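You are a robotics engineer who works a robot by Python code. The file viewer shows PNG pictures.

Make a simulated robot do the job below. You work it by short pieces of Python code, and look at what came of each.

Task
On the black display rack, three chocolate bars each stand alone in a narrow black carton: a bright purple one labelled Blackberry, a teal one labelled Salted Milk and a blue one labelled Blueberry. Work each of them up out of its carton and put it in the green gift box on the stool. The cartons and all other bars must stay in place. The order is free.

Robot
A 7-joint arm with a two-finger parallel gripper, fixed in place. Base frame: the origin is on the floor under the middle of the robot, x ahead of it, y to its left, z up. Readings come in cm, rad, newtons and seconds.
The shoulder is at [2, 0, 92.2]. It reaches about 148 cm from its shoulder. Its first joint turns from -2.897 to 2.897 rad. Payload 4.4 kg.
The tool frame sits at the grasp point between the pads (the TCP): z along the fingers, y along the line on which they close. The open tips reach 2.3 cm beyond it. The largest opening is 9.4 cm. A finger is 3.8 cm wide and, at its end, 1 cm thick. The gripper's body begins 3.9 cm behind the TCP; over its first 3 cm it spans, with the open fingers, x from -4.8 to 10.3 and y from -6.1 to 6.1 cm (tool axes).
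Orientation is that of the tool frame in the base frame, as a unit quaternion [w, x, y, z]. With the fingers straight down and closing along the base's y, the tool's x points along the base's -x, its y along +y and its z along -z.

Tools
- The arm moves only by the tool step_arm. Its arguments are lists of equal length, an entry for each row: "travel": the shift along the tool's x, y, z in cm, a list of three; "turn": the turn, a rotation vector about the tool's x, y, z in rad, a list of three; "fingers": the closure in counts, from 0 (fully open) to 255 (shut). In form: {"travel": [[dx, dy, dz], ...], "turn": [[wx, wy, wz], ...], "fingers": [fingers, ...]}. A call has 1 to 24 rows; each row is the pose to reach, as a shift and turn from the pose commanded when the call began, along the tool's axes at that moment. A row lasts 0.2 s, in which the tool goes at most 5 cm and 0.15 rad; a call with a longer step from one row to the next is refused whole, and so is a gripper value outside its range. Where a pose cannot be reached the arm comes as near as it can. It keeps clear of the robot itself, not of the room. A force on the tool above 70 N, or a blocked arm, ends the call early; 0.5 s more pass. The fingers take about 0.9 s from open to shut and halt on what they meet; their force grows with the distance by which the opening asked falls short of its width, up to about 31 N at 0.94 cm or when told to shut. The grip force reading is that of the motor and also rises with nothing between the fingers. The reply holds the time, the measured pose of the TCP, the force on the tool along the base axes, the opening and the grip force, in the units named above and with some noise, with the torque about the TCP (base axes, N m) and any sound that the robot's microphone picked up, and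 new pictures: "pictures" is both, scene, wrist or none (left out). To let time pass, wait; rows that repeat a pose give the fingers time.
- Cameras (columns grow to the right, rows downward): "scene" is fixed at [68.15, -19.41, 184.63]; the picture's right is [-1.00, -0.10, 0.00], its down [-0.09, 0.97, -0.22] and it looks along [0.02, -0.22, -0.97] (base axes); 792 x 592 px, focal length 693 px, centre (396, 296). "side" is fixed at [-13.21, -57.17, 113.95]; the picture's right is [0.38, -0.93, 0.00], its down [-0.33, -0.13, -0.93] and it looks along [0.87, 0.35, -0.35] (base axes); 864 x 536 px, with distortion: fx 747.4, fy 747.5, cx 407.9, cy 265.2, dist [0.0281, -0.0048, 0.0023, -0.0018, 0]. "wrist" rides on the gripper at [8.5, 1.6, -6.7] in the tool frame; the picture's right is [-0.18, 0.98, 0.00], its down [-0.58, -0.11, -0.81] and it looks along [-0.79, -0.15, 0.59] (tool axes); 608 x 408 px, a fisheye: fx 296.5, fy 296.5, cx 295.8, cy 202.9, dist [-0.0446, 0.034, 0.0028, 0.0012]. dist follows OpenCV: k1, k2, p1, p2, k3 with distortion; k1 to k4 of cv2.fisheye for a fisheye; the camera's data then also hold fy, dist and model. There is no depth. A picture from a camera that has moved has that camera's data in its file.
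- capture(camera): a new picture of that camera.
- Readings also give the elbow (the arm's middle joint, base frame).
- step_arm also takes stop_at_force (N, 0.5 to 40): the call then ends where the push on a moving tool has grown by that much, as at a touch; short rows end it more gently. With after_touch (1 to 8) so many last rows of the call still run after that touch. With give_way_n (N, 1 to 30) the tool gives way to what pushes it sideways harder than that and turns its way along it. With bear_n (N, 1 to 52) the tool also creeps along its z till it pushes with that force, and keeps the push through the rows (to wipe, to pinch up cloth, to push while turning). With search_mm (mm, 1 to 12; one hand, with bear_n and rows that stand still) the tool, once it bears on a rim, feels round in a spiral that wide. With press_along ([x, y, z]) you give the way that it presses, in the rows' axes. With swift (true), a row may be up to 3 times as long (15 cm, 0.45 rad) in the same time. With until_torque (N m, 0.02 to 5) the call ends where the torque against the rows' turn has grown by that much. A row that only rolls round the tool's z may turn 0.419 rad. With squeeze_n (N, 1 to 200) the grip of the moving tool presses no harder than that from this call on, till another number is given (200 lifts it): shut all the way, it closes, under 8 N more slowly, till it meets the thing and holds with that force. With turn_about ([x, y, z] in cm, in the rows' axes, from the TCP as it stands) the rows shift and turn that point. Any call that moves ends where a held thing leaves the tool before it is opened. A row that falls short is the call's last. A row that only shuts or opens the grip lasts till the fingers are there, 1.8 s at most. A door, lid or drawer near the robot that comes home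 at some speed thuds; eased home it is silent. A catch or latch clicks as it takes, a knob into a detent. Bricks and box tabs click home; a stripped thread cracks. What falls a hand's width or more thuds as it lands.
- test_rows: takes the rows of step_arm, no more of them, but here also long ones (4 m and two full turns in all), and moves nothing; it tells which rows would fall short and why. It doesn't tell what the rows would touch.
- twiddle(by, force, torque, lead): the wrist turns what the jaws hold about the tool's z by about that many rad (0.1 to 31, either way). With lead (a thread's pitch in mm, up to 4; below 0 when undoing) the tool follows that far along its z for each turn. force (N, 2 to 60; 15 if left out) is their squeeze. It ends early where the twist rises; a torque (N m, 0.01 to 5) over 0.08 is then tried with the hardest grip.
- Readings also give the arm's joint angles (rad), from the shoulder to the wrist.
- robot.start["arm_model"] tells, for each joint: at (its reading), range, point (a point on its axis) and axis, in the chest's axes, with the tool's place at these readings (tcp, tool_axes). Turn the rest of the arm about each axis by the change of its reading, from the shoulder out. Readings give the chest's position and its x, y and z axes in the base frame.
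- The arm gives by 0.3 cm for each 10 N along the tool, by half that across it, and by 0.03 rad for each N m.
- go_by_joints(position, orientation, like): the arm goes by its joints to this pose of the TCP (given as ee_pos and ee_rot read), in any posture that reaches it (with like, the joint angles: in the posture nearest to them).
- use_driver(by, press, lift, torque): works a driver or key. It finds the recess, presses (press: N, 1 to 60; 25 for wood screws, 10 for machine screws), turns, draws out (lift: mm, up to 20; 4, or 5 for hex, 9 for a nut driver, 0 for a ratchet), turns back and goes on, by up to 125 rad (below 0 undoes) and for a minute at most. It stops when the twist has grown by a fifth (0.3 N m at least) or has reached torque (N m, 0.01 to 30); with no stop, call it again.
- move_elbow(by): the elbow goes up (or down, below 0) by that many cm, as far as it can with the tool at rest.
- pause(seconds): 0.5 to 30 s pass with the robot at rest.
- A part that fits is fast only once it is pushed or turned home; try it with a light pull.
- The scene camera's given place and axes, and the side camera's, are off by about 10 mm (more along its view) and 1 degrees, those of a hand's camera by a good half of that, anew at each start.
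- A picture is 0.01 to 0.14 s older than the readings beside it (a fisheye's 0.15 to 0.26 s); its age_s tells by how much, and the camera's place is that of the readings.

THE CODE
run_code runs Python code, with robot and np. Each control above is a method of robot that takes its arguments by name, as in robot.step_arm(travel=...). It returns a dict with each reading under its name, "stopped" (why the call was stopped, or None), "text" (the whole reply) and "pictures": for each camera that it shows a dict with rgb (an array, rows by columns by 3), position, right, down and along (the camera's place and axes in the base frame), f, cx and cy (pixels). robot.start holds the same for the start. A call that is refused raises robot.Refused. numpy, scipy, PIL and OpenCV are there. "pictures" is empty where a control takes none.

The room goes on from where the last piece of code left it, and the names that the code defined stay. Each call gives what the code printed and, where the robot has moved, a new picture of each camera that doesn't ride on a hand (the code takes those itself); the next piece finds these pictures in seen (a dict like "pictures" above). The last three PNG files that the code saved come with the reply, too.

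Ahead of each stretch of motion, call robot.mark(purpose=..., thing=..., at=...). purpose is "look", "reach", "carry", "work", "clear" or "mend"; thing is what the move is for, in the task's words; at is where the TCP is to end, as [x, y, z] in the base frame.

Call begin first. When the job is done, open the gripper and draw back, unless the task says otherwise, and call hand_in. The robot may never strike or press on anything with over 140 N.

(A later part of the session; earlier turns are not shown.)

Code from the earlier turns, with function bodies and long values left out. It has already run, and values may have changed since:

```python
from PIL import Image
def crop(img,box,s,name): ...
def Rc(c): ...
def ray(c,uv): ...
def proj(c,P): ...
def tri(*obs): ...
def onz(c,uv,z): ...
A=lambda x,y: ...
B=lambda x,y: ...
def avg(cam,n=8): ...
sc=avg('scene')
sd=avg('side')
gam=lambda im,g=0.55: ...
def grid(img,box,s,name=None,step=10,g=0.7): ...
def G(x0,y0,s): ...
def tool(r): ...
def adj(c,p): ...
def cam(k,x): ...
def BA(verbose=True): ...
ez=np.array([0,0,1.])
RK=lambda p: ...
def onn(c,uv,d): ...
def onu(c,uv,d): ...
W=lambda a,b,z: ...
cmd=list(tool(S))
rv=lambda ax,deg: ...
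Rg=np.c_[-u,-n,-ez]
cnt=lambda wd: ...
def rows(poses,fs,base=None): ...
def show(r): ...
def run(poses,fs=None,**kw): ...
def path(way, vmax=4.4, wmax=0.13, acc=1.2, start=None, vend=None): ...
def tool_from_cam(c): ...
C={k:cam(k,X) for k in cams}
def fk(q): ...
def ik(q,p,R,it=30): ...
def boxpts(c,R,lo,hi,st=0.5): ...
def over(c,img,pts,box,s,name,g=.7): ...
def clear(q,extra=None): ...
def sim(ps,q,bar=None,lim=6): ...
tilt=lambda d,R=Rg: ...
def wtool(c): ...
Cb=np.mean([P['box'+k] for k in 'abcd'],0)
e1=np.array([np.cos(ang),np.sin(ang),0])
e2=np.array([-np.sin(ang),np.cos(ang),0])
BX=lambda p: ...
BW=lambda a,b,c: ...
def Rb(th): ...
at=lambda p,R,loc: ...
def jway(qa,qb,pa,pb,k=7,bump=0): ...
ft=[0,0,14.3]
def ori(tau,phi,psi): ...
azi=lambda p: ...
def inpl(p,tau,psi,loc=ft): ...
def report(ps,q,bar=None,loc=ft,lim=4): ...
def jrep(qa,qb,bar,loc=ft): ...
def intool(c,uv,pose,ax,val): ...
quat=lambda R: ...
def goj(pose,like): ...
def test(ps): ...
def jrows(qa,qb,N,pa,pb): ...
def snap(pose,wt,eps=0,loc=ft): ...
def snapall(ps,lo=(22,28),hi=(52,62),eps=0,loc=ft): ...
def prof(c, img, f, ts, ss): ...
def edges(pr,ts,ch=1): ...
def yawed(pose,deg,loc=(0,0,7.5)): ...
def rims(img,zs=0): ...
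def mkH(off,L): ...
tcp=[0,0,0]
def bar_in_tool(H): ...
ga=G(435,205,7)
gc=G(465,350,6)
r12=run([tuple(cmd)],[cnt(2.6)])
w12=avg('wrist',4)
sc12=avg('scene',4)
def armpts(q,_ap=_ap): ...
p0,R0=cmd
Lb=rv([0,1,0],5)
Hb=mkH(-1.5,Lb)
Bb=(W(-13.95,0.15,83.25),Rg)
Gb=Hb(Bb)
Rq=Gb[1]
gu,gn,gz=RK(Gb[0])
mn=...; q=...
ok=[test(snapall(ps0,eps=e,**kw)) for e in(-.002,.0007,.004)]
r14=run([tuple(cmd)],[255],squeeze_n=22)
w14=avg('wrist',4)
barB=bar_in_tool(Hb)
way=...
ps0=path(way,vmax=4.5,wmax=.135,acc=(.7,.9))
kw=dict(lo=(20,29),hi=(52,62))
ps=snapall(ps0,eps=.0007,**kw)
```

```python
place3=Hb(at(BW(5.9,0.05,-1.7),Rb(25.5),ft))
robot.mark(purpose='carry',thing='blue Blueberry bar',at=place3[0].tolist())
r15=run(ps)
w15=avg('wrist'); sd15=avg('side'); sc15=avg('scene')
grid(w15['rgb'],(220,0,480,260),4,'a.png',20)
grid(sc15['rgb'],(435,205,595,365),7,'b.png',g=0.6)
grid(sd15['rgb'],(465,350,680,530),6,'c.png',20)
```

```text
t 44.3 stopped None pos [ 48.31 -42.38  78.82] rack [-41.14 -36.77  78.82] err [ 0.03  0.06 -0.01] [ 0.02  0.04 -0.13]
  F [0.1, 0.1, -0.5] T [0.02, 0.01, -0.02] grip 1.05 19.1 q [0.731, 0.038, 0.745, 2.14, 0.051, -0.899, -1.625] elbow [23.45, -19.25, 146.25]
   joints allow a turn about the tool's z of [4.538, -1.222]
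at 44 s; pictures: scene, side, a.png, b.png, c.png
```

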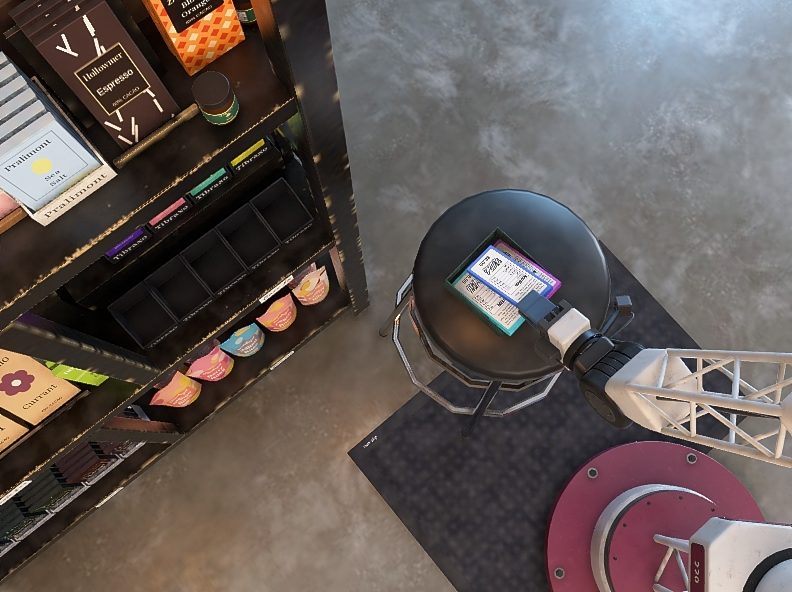

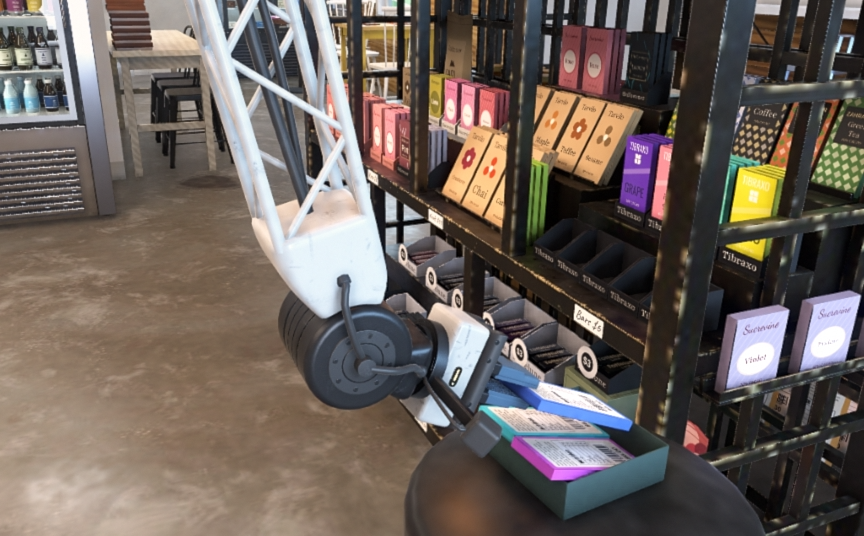

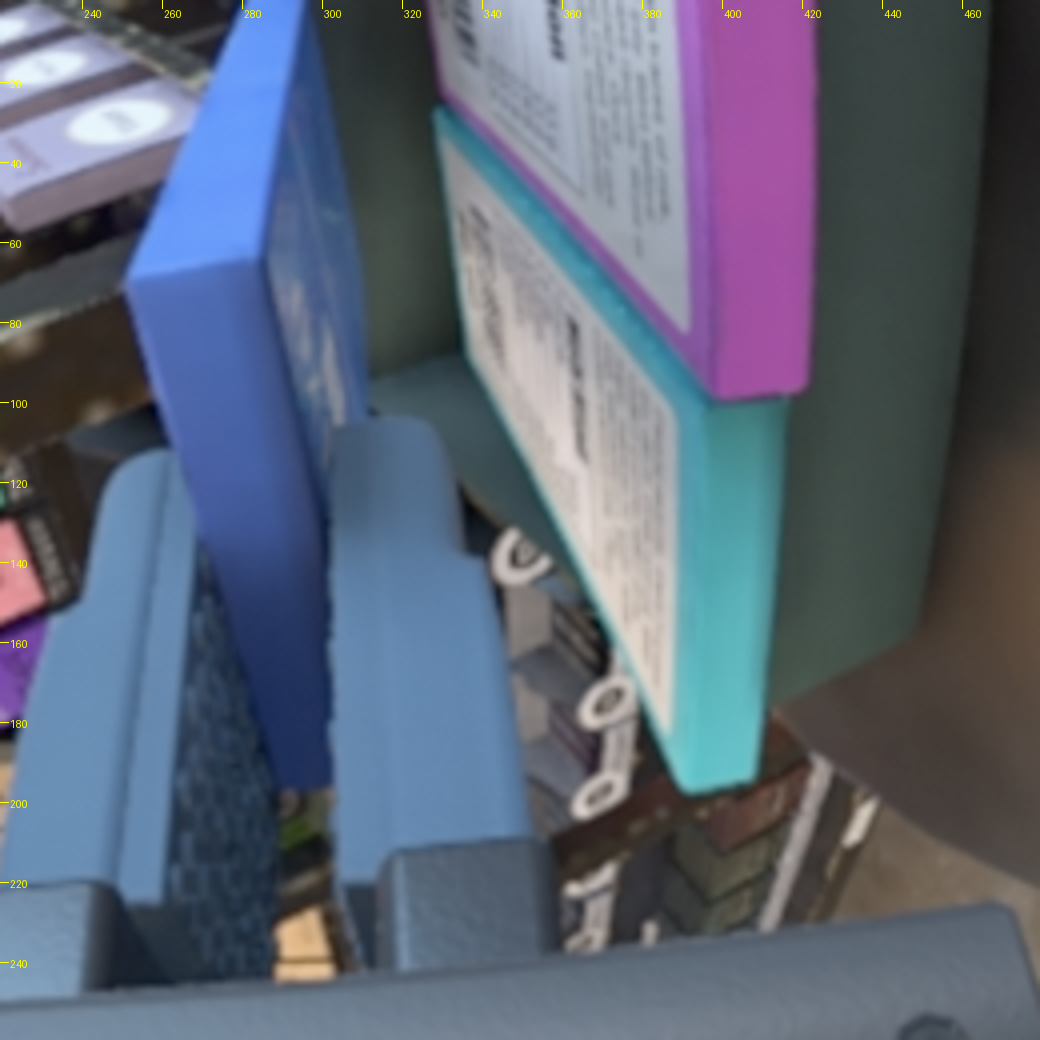

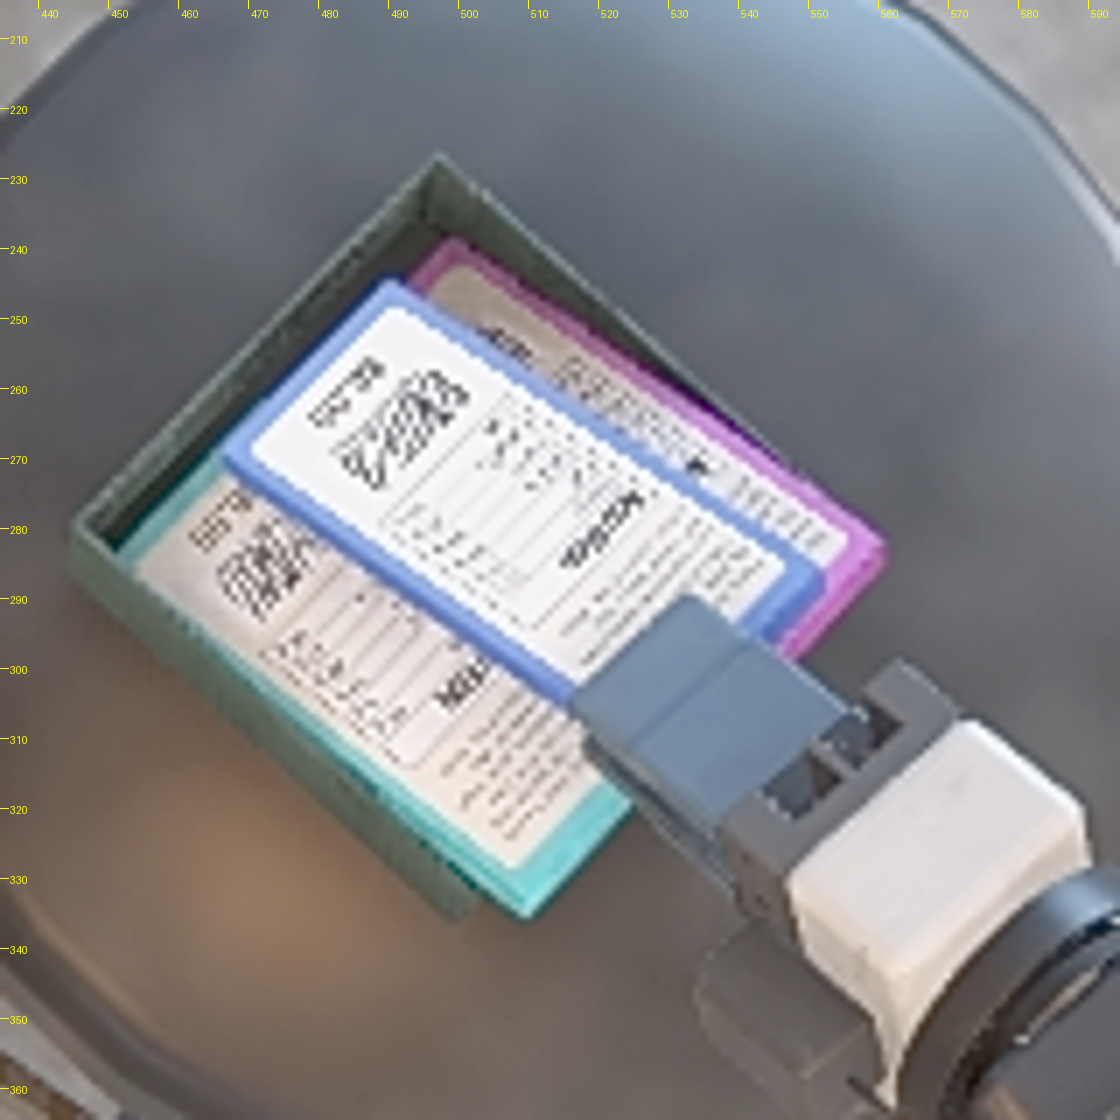

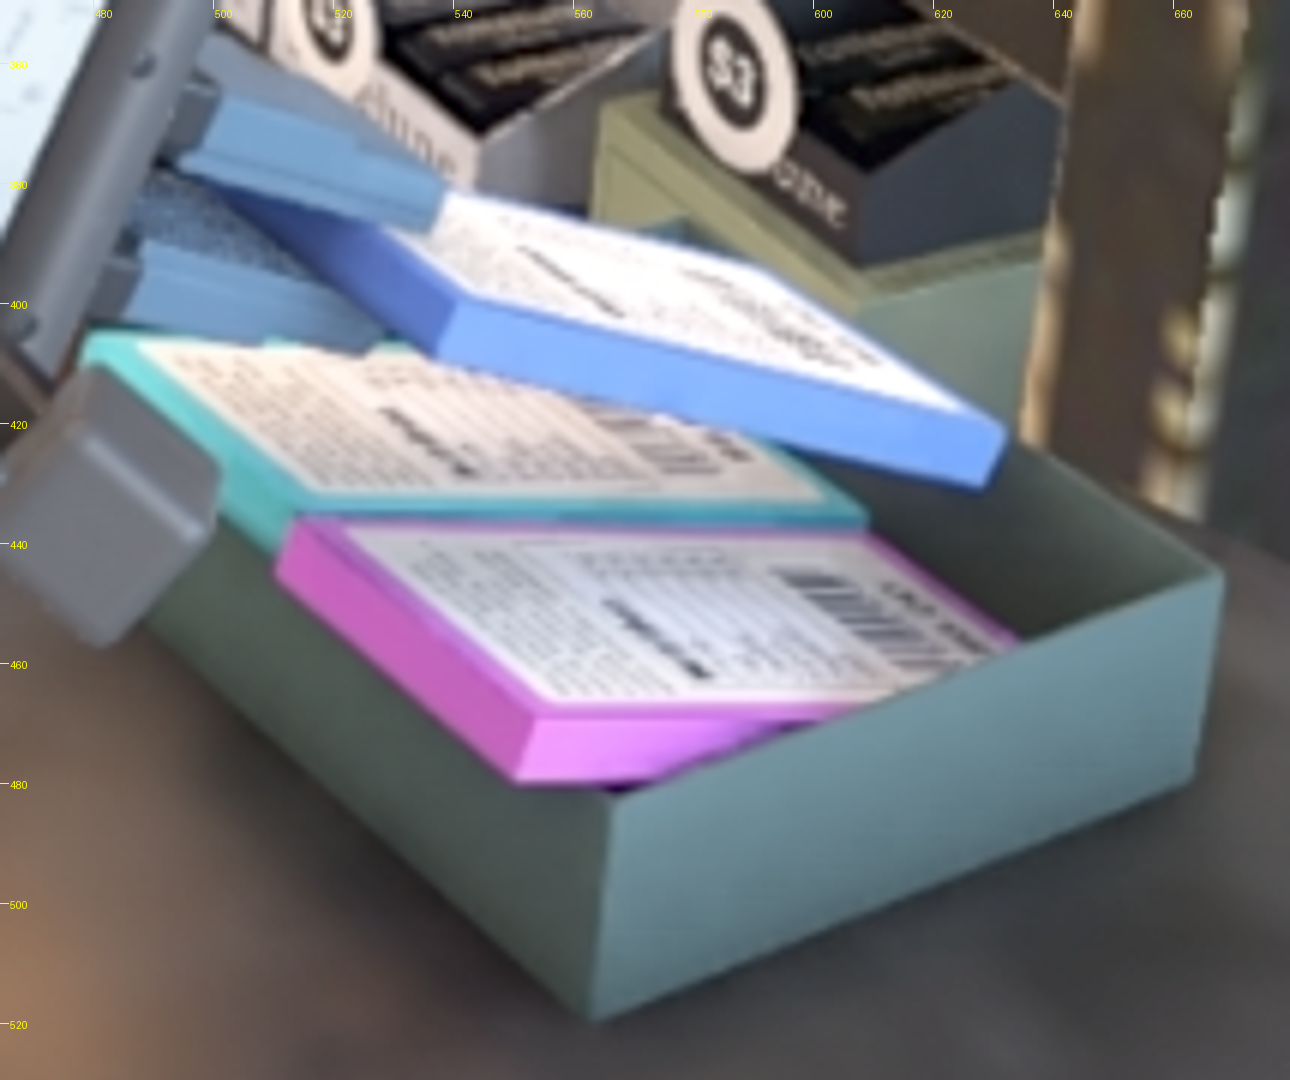

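```python
B15=at(BW(5.1,0.05,0.9),Rb(26),ft)
for nm,(a,b) in {'foot -e2 top':((390,277),(1010,428)),'foot +e2 top':((219,448),(760,266)),'head -e2 top':((824,571),(462,300)),
  'pur head -e2':((888,540),(540,717)),'teal head +e2':((527,893),(90,331)),'teal label head':((515,868),(133,342)),'pur label head':((850,538),(553,702))}.items():
    p,e=tri((C['sc'],ga(*a)),(C['sd'],gc(*b))); print(nm,BX(p),e,'bar',B15[1].T@(p-B15[0]))
BF=(Cb,np.c_[e1,e2,ez])
print('teal foot',intool(C['sd'],gc(872,513),BF,1,0.3),'pur foot',intool(C['sd'],gc(870,532),BF,1,0.02),'pur head',intool(C['sd'],gc(300,516),BF,1,0.02))
```

```text
foot -e2 top [ 5.13 -2.85  1.09] [0.0, 0.0] bar [ 2.9  -0.18 14.25]
foot +e2 top [5.13 3.11 1.08] [0.07, 0.07] bar [-3.06 -0.17 14.25]
head -e2 top [-6.96 -2.69  6.91] [0.06, 0.06] bar [ 2.74 -0.12  0.82]
pur head -e2 [-7.61 -5.99  1.77] [0.01, 0.01] bar [6.04 4.79 2.49]
teal head +e2 [-7.24  6.13  1.71] [0.12, 0.12] bar [-6.08  4.68  2.85]
teal label head [-6.61  5.81  1.48] [0.07, 0.07] bar [-5.76  4.61  3.52]
pur label head [-6.94 -5.51  1.49] [0.01, 0.01] bar [5.56 4.75 3.22]
teal foot [ 5.53  0.3  -2.56] pur foot [ 5.24  0.02 -2.69] pur head [-7.52  0.02  1.69]
at 44 s; pictures: none, as the robot has not moved
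```

```python
place3=Hb(at(BW(5.9,0.0,-1.68),Rb(25.6),ft))
ps=path([Hb(at(BW(5.5,0.0,-0.6),Rb(25.8),ft)),place3],vmax=1.4,wmax=.06,acc=(.7,.2)); print(len(ps))
r16=run(ps)
robot.mark(purpose='clear',thing='blue Blueberry bar',at=(cmd[0]+cmd[1]@[0,0,-7]+ez*9).tolist())
if np.linalg.norm(r16['force'])<6:
    r17=run([tuple(cmd)],[cnt(1.8)])
w17=avg('wrist',4); sd17=avg('side',4); sc17=avg('scene',4)
grid(w17['rgb'],(220,0,480,260),4,'a.png',20)
grid(sc17['rgb'],(435,205,595,365),7,'b.png',g=0.6)
grid(sd17['rgb'],(465,350,680,530),6,'c.png',20)
```

```text
6
t 45.7 stopped None pos [ 48.72 -42.99  76.19] rack [-41.28 -36.05  76.19] err [-0.12 -0.03  0.03] [-0.05 -0.18 -0.06]
  F [0.2, 0.2, -0.7] T [0.0, 0.03, -0.01] grip 1.05 18.0 q [0.733, 0.082, 0.777, 2.103, 0.045, -0.949, -1.621] elbow [25.29, -20.91, 144.33]
   joints allow a turn about the tool's z of [4.538, -1.222]
t 46.7 stopped None pos [ 48.77 -43.    76.19] rack [-41.25 -36.01  76.19] err [-0.07 -0.04  0.03] [ 0.08 -0.08 -0.22]
  F [-0.8, -0.4, -0.6] T [0.0, 0.02, 0.02] grip 1.86 0.0 q [0.731, 0.082, 0.777, 2.101, 0.045, -0.948, -1.621] elbow [25.29, -20.91, 144.33]
   mean force [0.01, -0.04, -0.43]
   joints allow a turn about the tool's z of [4.538, -1.222]
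at 47 s; pictures: scene, side, a.png, b.png, c.png
```

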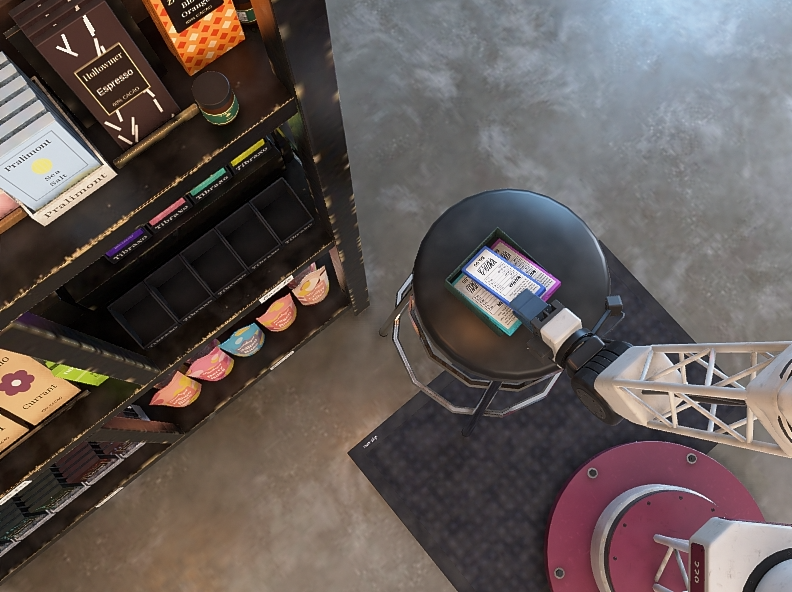

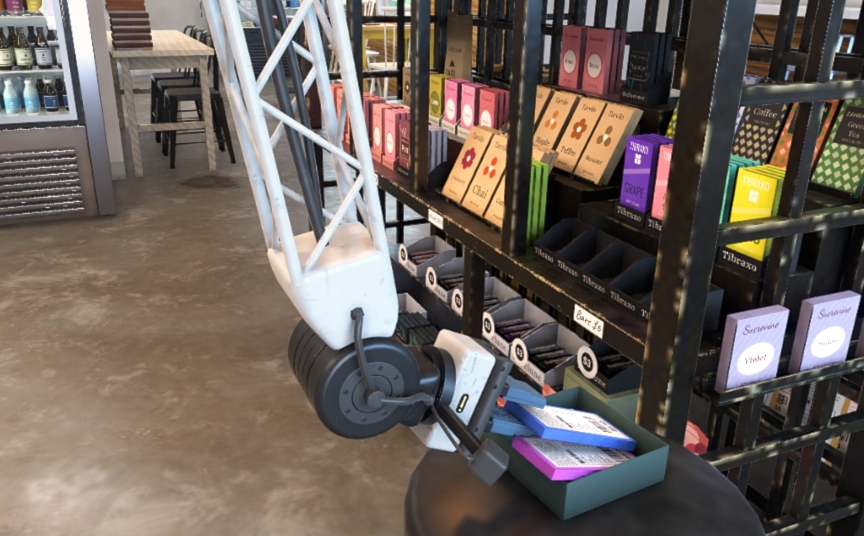

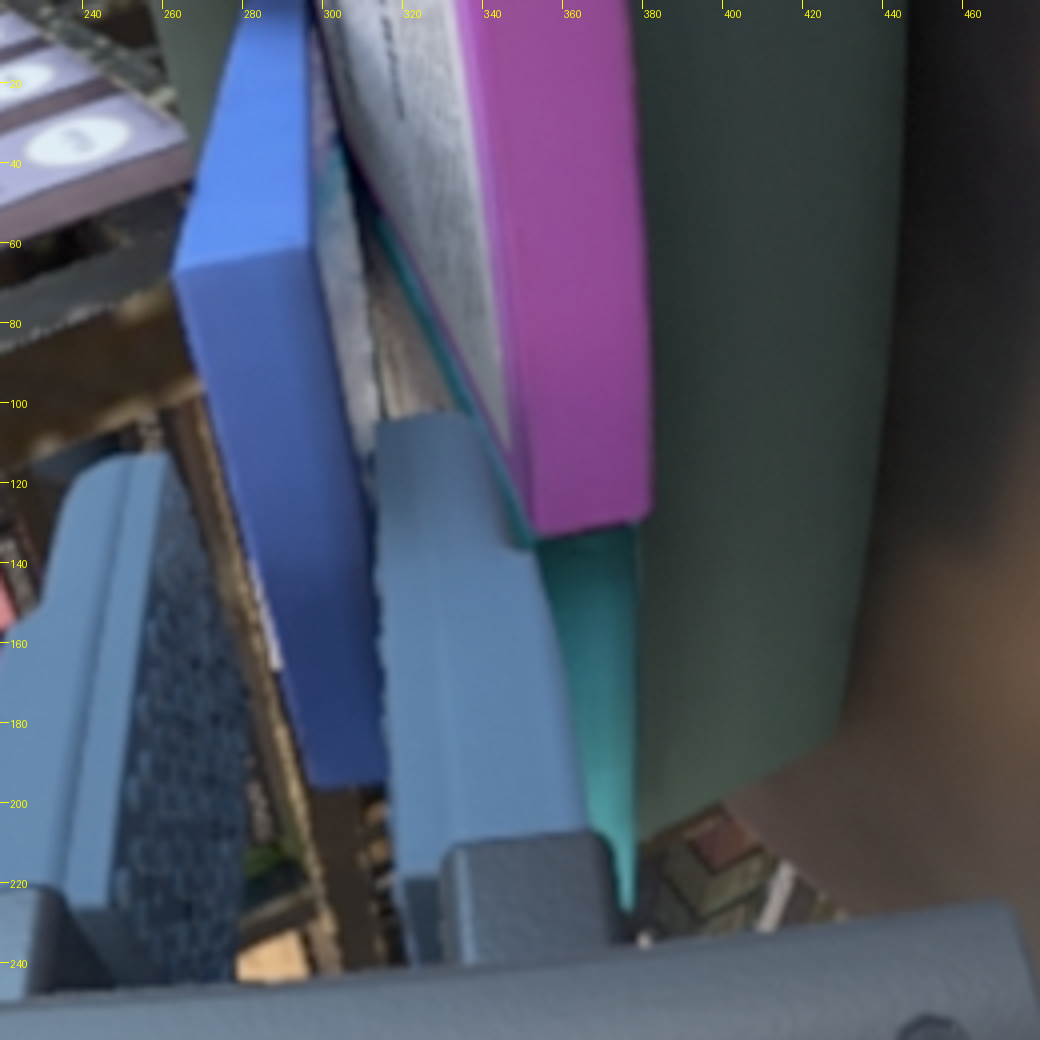

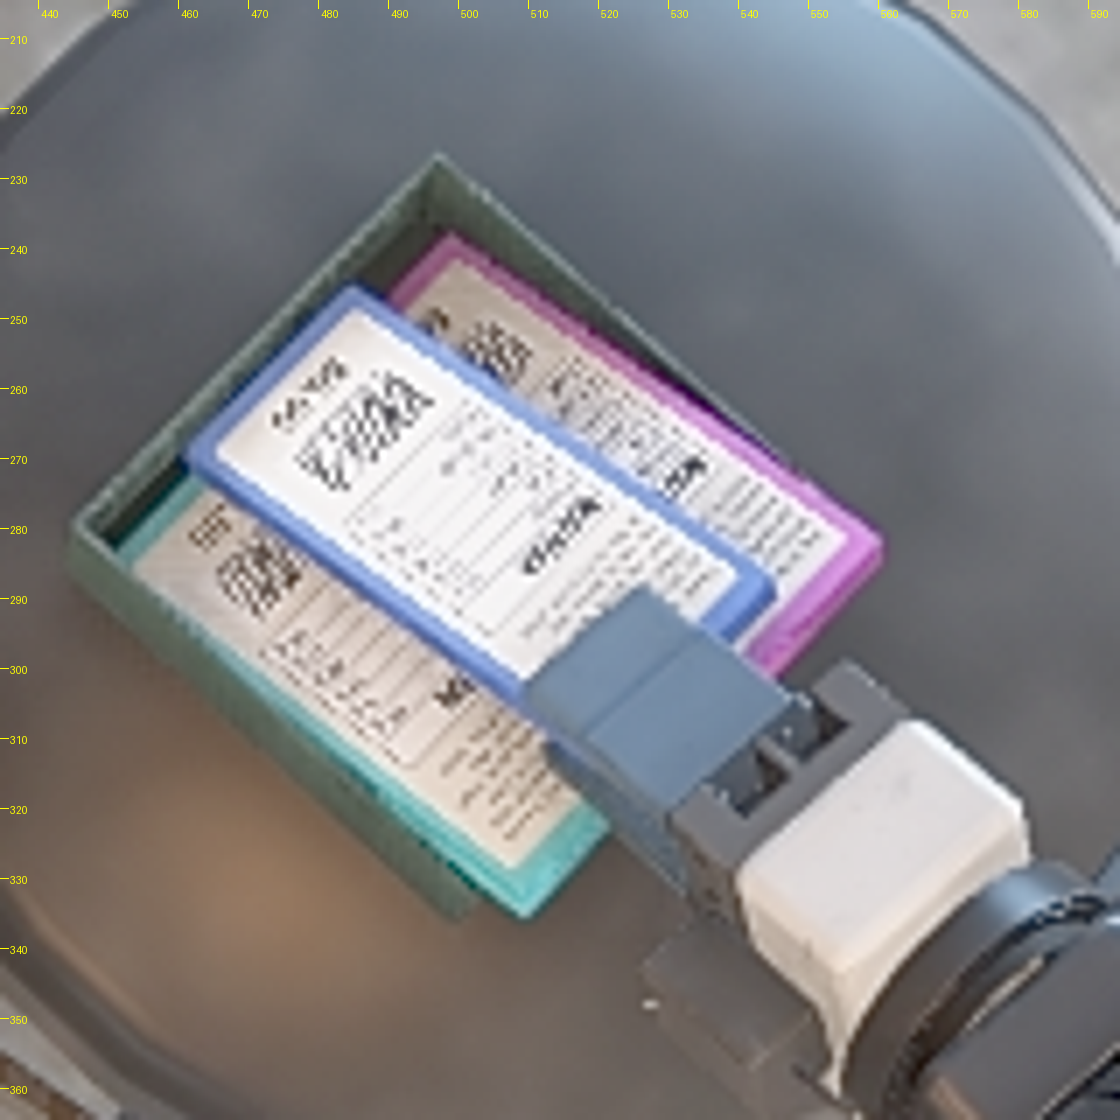

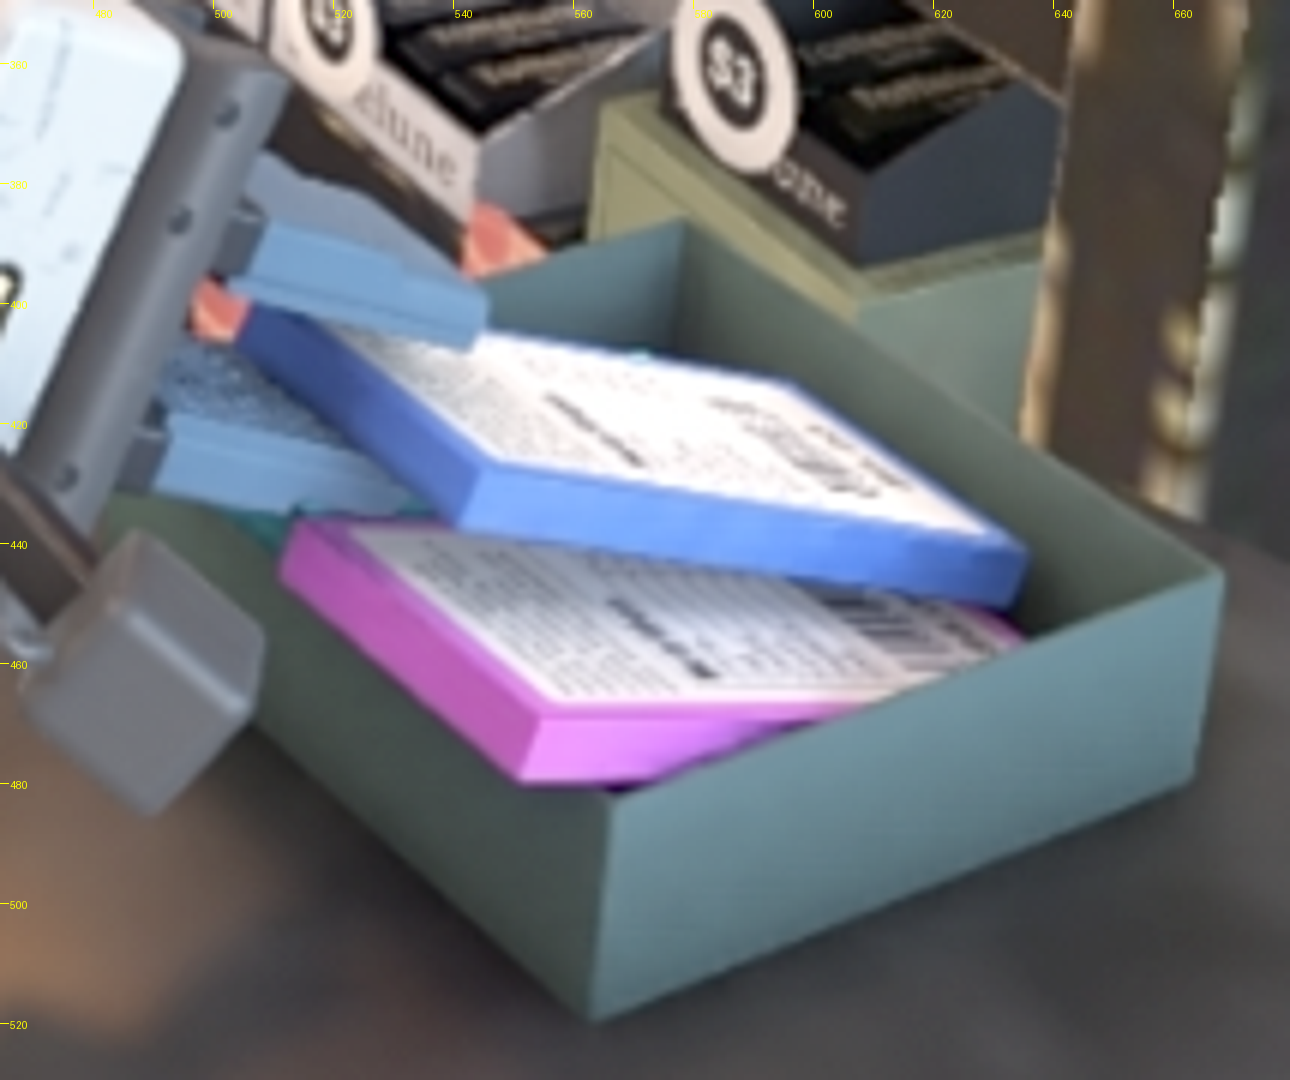

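```python
p0,R0=cmd
ps=path([(p0+R0@[0,0,-2.0],R0),(p0+R0@[0,-0.1,-4.0],R0),(p0+R0@[0,0,-7]+ez*9,R0)],vmax=3.2,acc=(1.0,.9))
d=np.array([np.linalg.norm(p-p0) for p,R in ps]); fs=np.interp(d,[4.0,13],[cnt(1.8),0]).round(); print(d,fs)
ok=test(ps); print(ok)
if ok=='every row is in reach':
    r18=run(ps,fs); print(r18['text'])
    w18=avg('wrist',4); sd18=avg('side'); sc18=avg('scene')
    grid(w18['rgb'],(0,0,608,408),2,'a.png',50)
    grid(sc18['rgb'],(435,205,595,365),7,'b.png',g=0.6)
    grid(sd18['rgb'],(465,350,680,530),6,'c.png',20)
```

```text
[ 0.53  2.03  4.45  7.27  9.96 11.94 13.14 13.57] [206. 206. 196. 131.  70.  24.   0.   0.]
every row is in reach
t 48.6 stopped None pos [ 44.49 -38.66  88.24] rack [-41.22 -42.11  88.24] err [ 0.17 -0.11  0.06] [-0.2  -0.24 -0.04]
  F [0.0, -1.4, -0.9] T [0.02, 0.04, 0.02] grip 9.4 0.0 q [0.726, -0.141, 0.644, 2.297, 0.061, -0.789, -1.634] elbow [13.85, -10.64, 153.12]
   joints allow a turn about the tool's z of [4.538, -1.222]
time_s: 48.6
ee_pos: [44.49, -38.66, 88.24]
ee_rot: [0.198, -0.344, 0.771, -0.498]
force: [0.0, -1.4, -0.9]
wrist_torque: [0.02, 0.04, 0.02]
grip_width: 9.4
finger_force: 0.0
joint angles: [0.726, -0.141, 0.644, 2.297, 0.061, -0.789, -1.634]
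elbow: [13.85, -10.64, 153.12]
joints allow a turn about the tool's z of: [4.538, -1.222]
chest position: [0.07, -0.04, 92.31]
chest axes: [[1.0, 0.0, 0.0], [0.0, 1.0, 0.0], [0.0, 0.0, 1.0]]
at 49 s; pictures: scene, side, a.png, b.png, c.png
```

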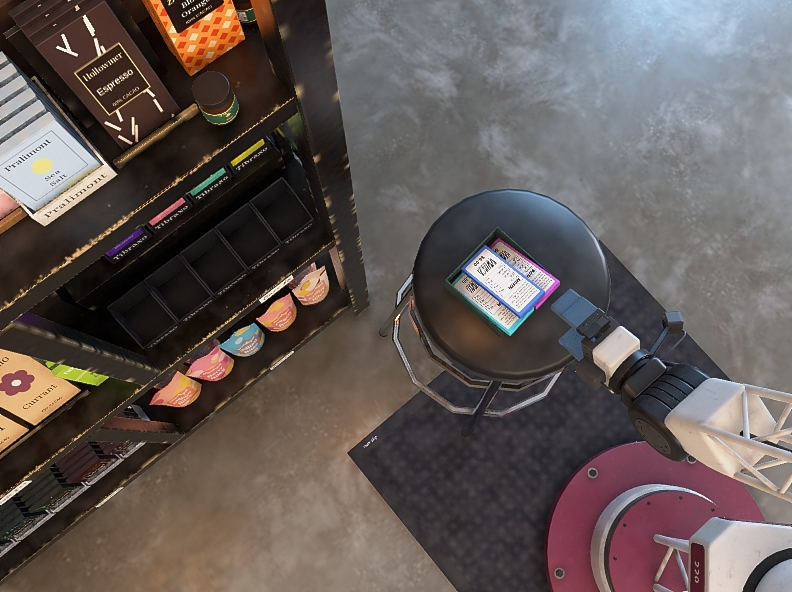

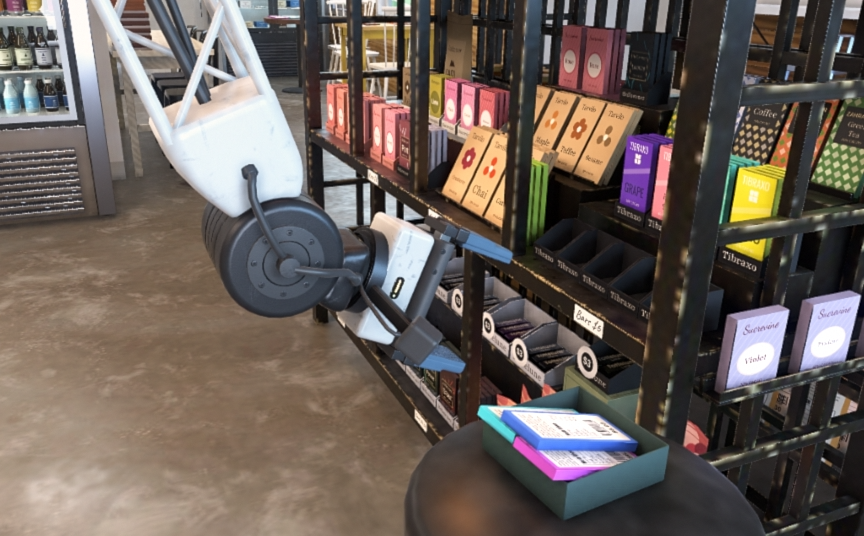

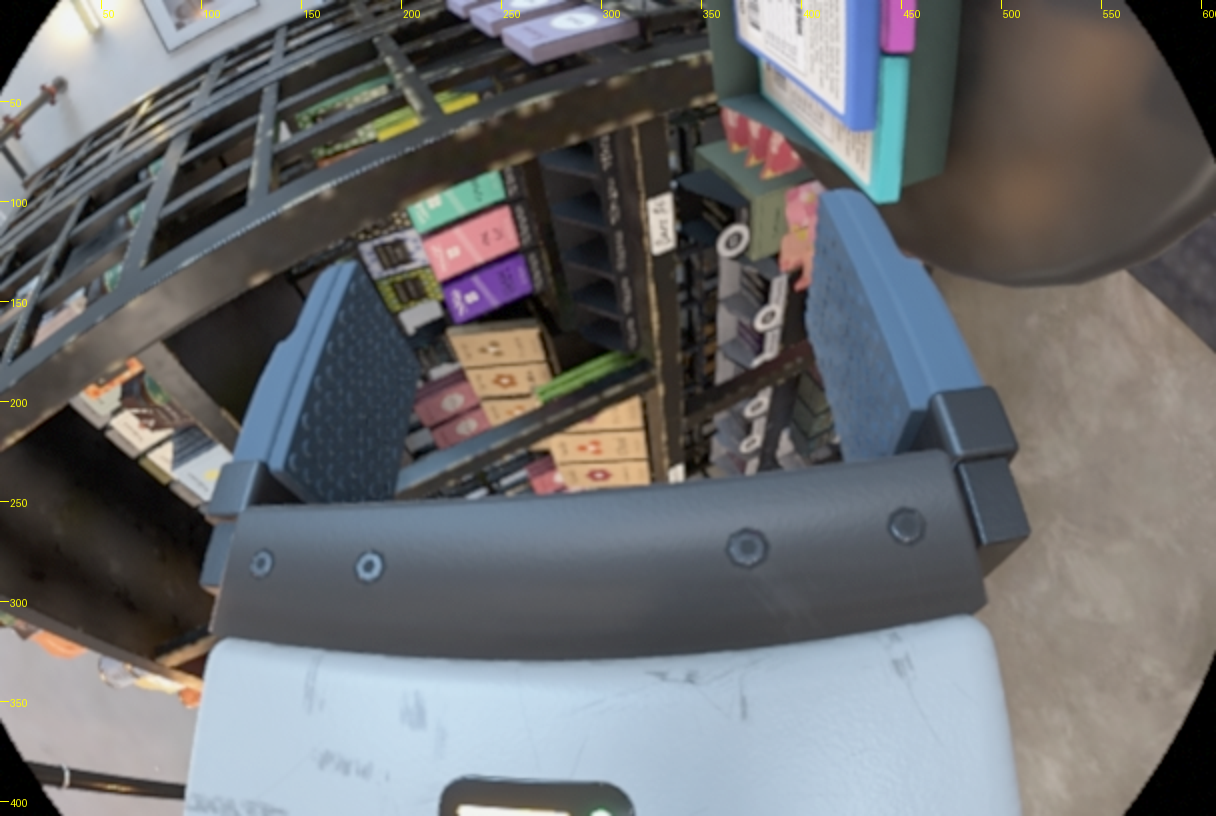

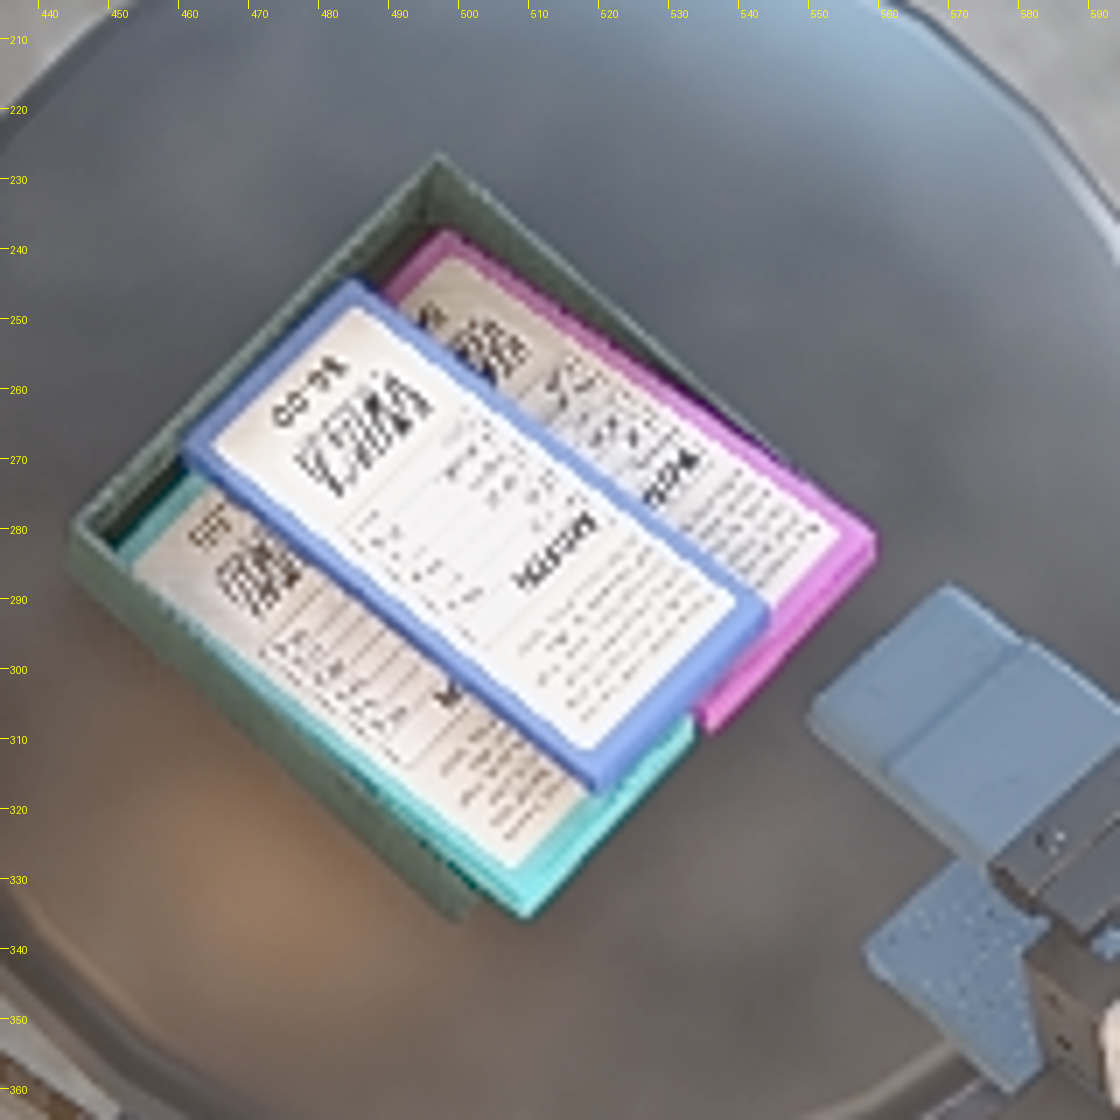

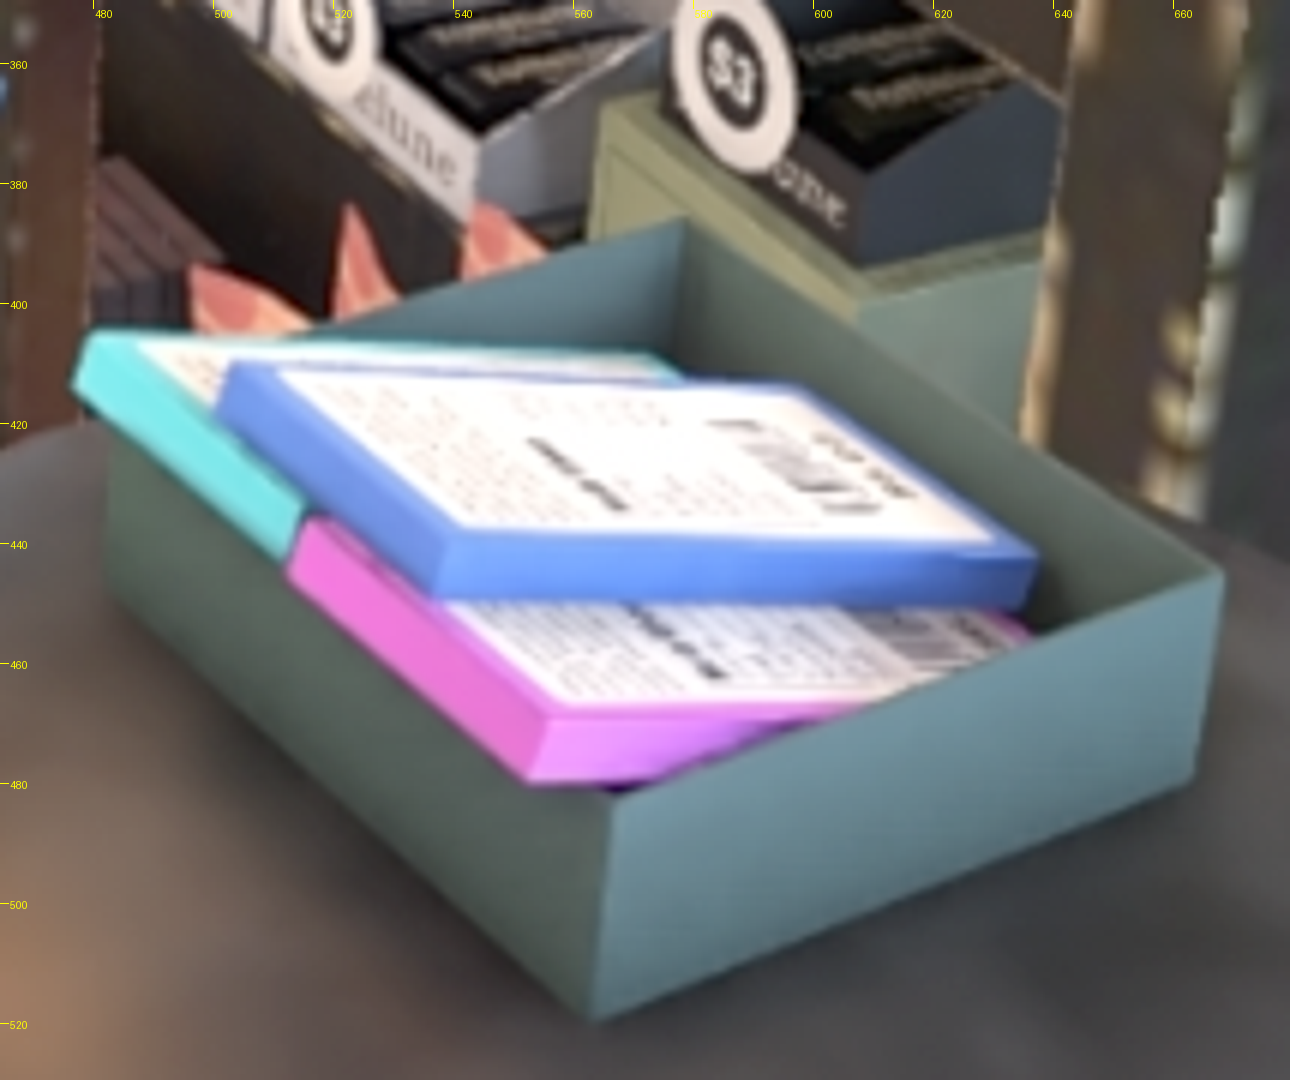

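```python
r19=robot.pause(seconds=2)
sd19=avg('side'); sc19=avg('scene')
for nm,(a,b) in {'blue foot':((352,278),(1040,554)),'blue head':((771,607),(452,538)),'pur head':((879,535),(553,716))}.items():
    p,e=tri((C['sc'],ga(*a)),(C['sd'],gc(*b))); print(nm,BX(p),e)
def dif(a,b):
    a=a.astype(float); b=b.astype(float); k=np.median((a+5)/(b+5),axis=(0,1)); return np.clip(np.abs(a-b*k)*4,0,255).astype(np.uint8)
Image.fromarray(dif(sc['rgb'],sc19['rgb'])).save('a.png'); Image.fromarray(dif(sd['rgb'],sd19['rgb'])).save('b.png')
crop(np.vstack([sd18['rgb'][380:530,465:680],sd19['rgb'][380:530,465:680]]),(0,0,215,300),4,'c.png')
print(np.abs(sd18['rgb'][380:530,465:680].astype(float)-sd19['rgb'][380:530,465:680]).max())
```

```text
blue foot [ 6.06 -3.04 -1.57] [0.01, 0.01]
blue head [-6.69 -2.64  2.58] [0.02, 0.02]
pur head [-7.37 -5.98  1.69] [0.01, 0.01]
66.0
at 51 s; pictures: scene, side, a.png, b.png, c.png
```

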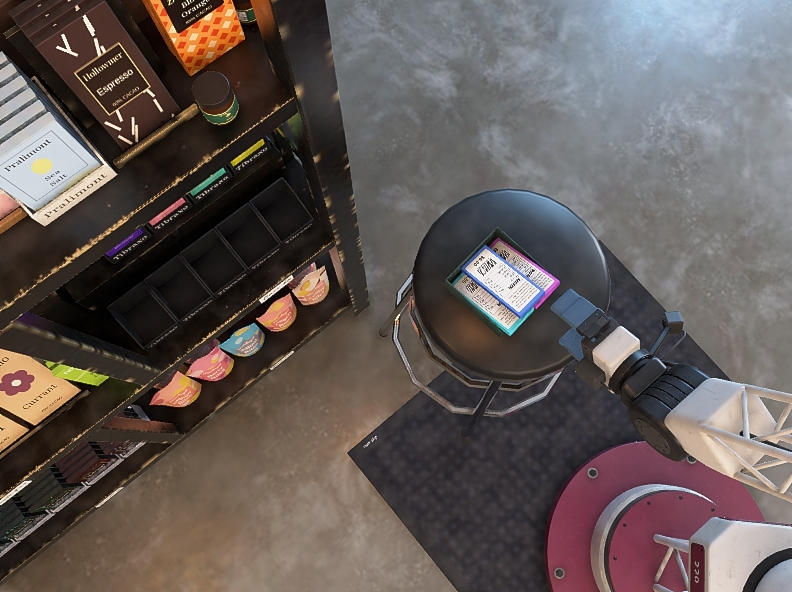

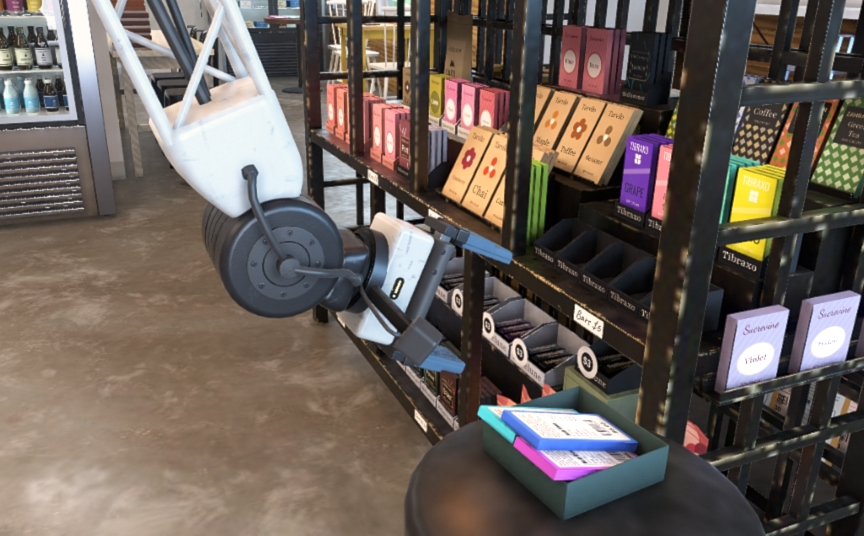

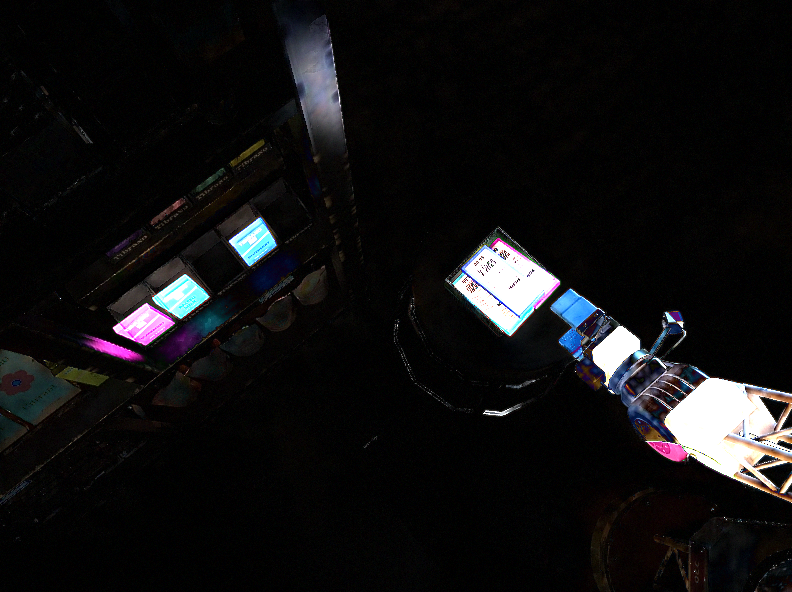

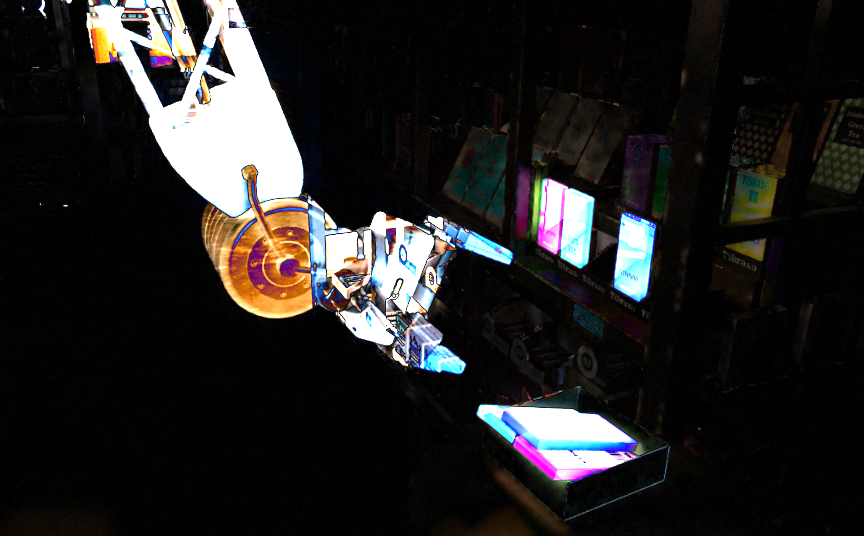

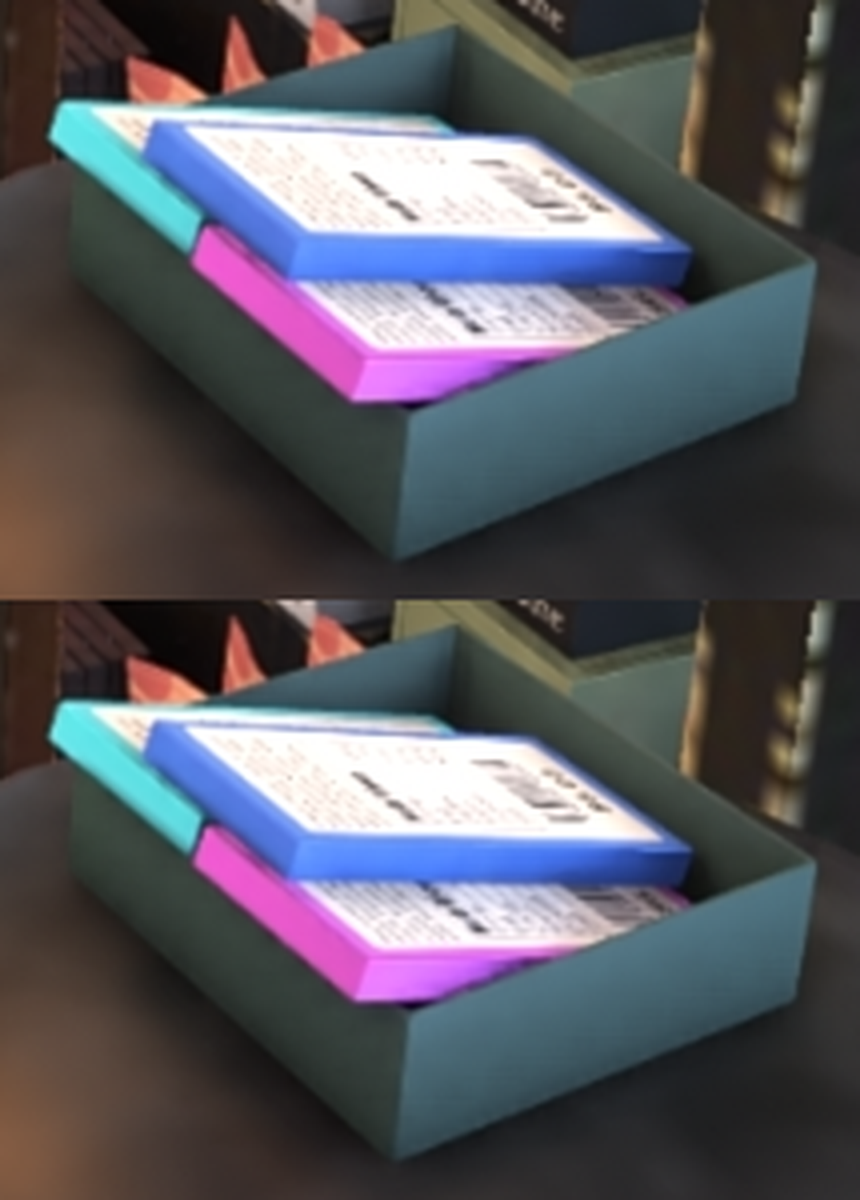

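```python
robot.pause(seconds=3); a=avg('side'); robot.pause(seconds=2); b=avg('side')
f=lambda x,y:np.abs(x['rgb'][380:530,465:680].astype(float)-y['rgb'][380:530,465:680]).max()
print(f(sd19,a),f(a,b))
crop(dif(sd19['rgb'],b['rgb']),(465,380,680,530),4,'a.png')
```

```text
2.0 2.0
at 56 s; pictures: scene, side, a.png
```

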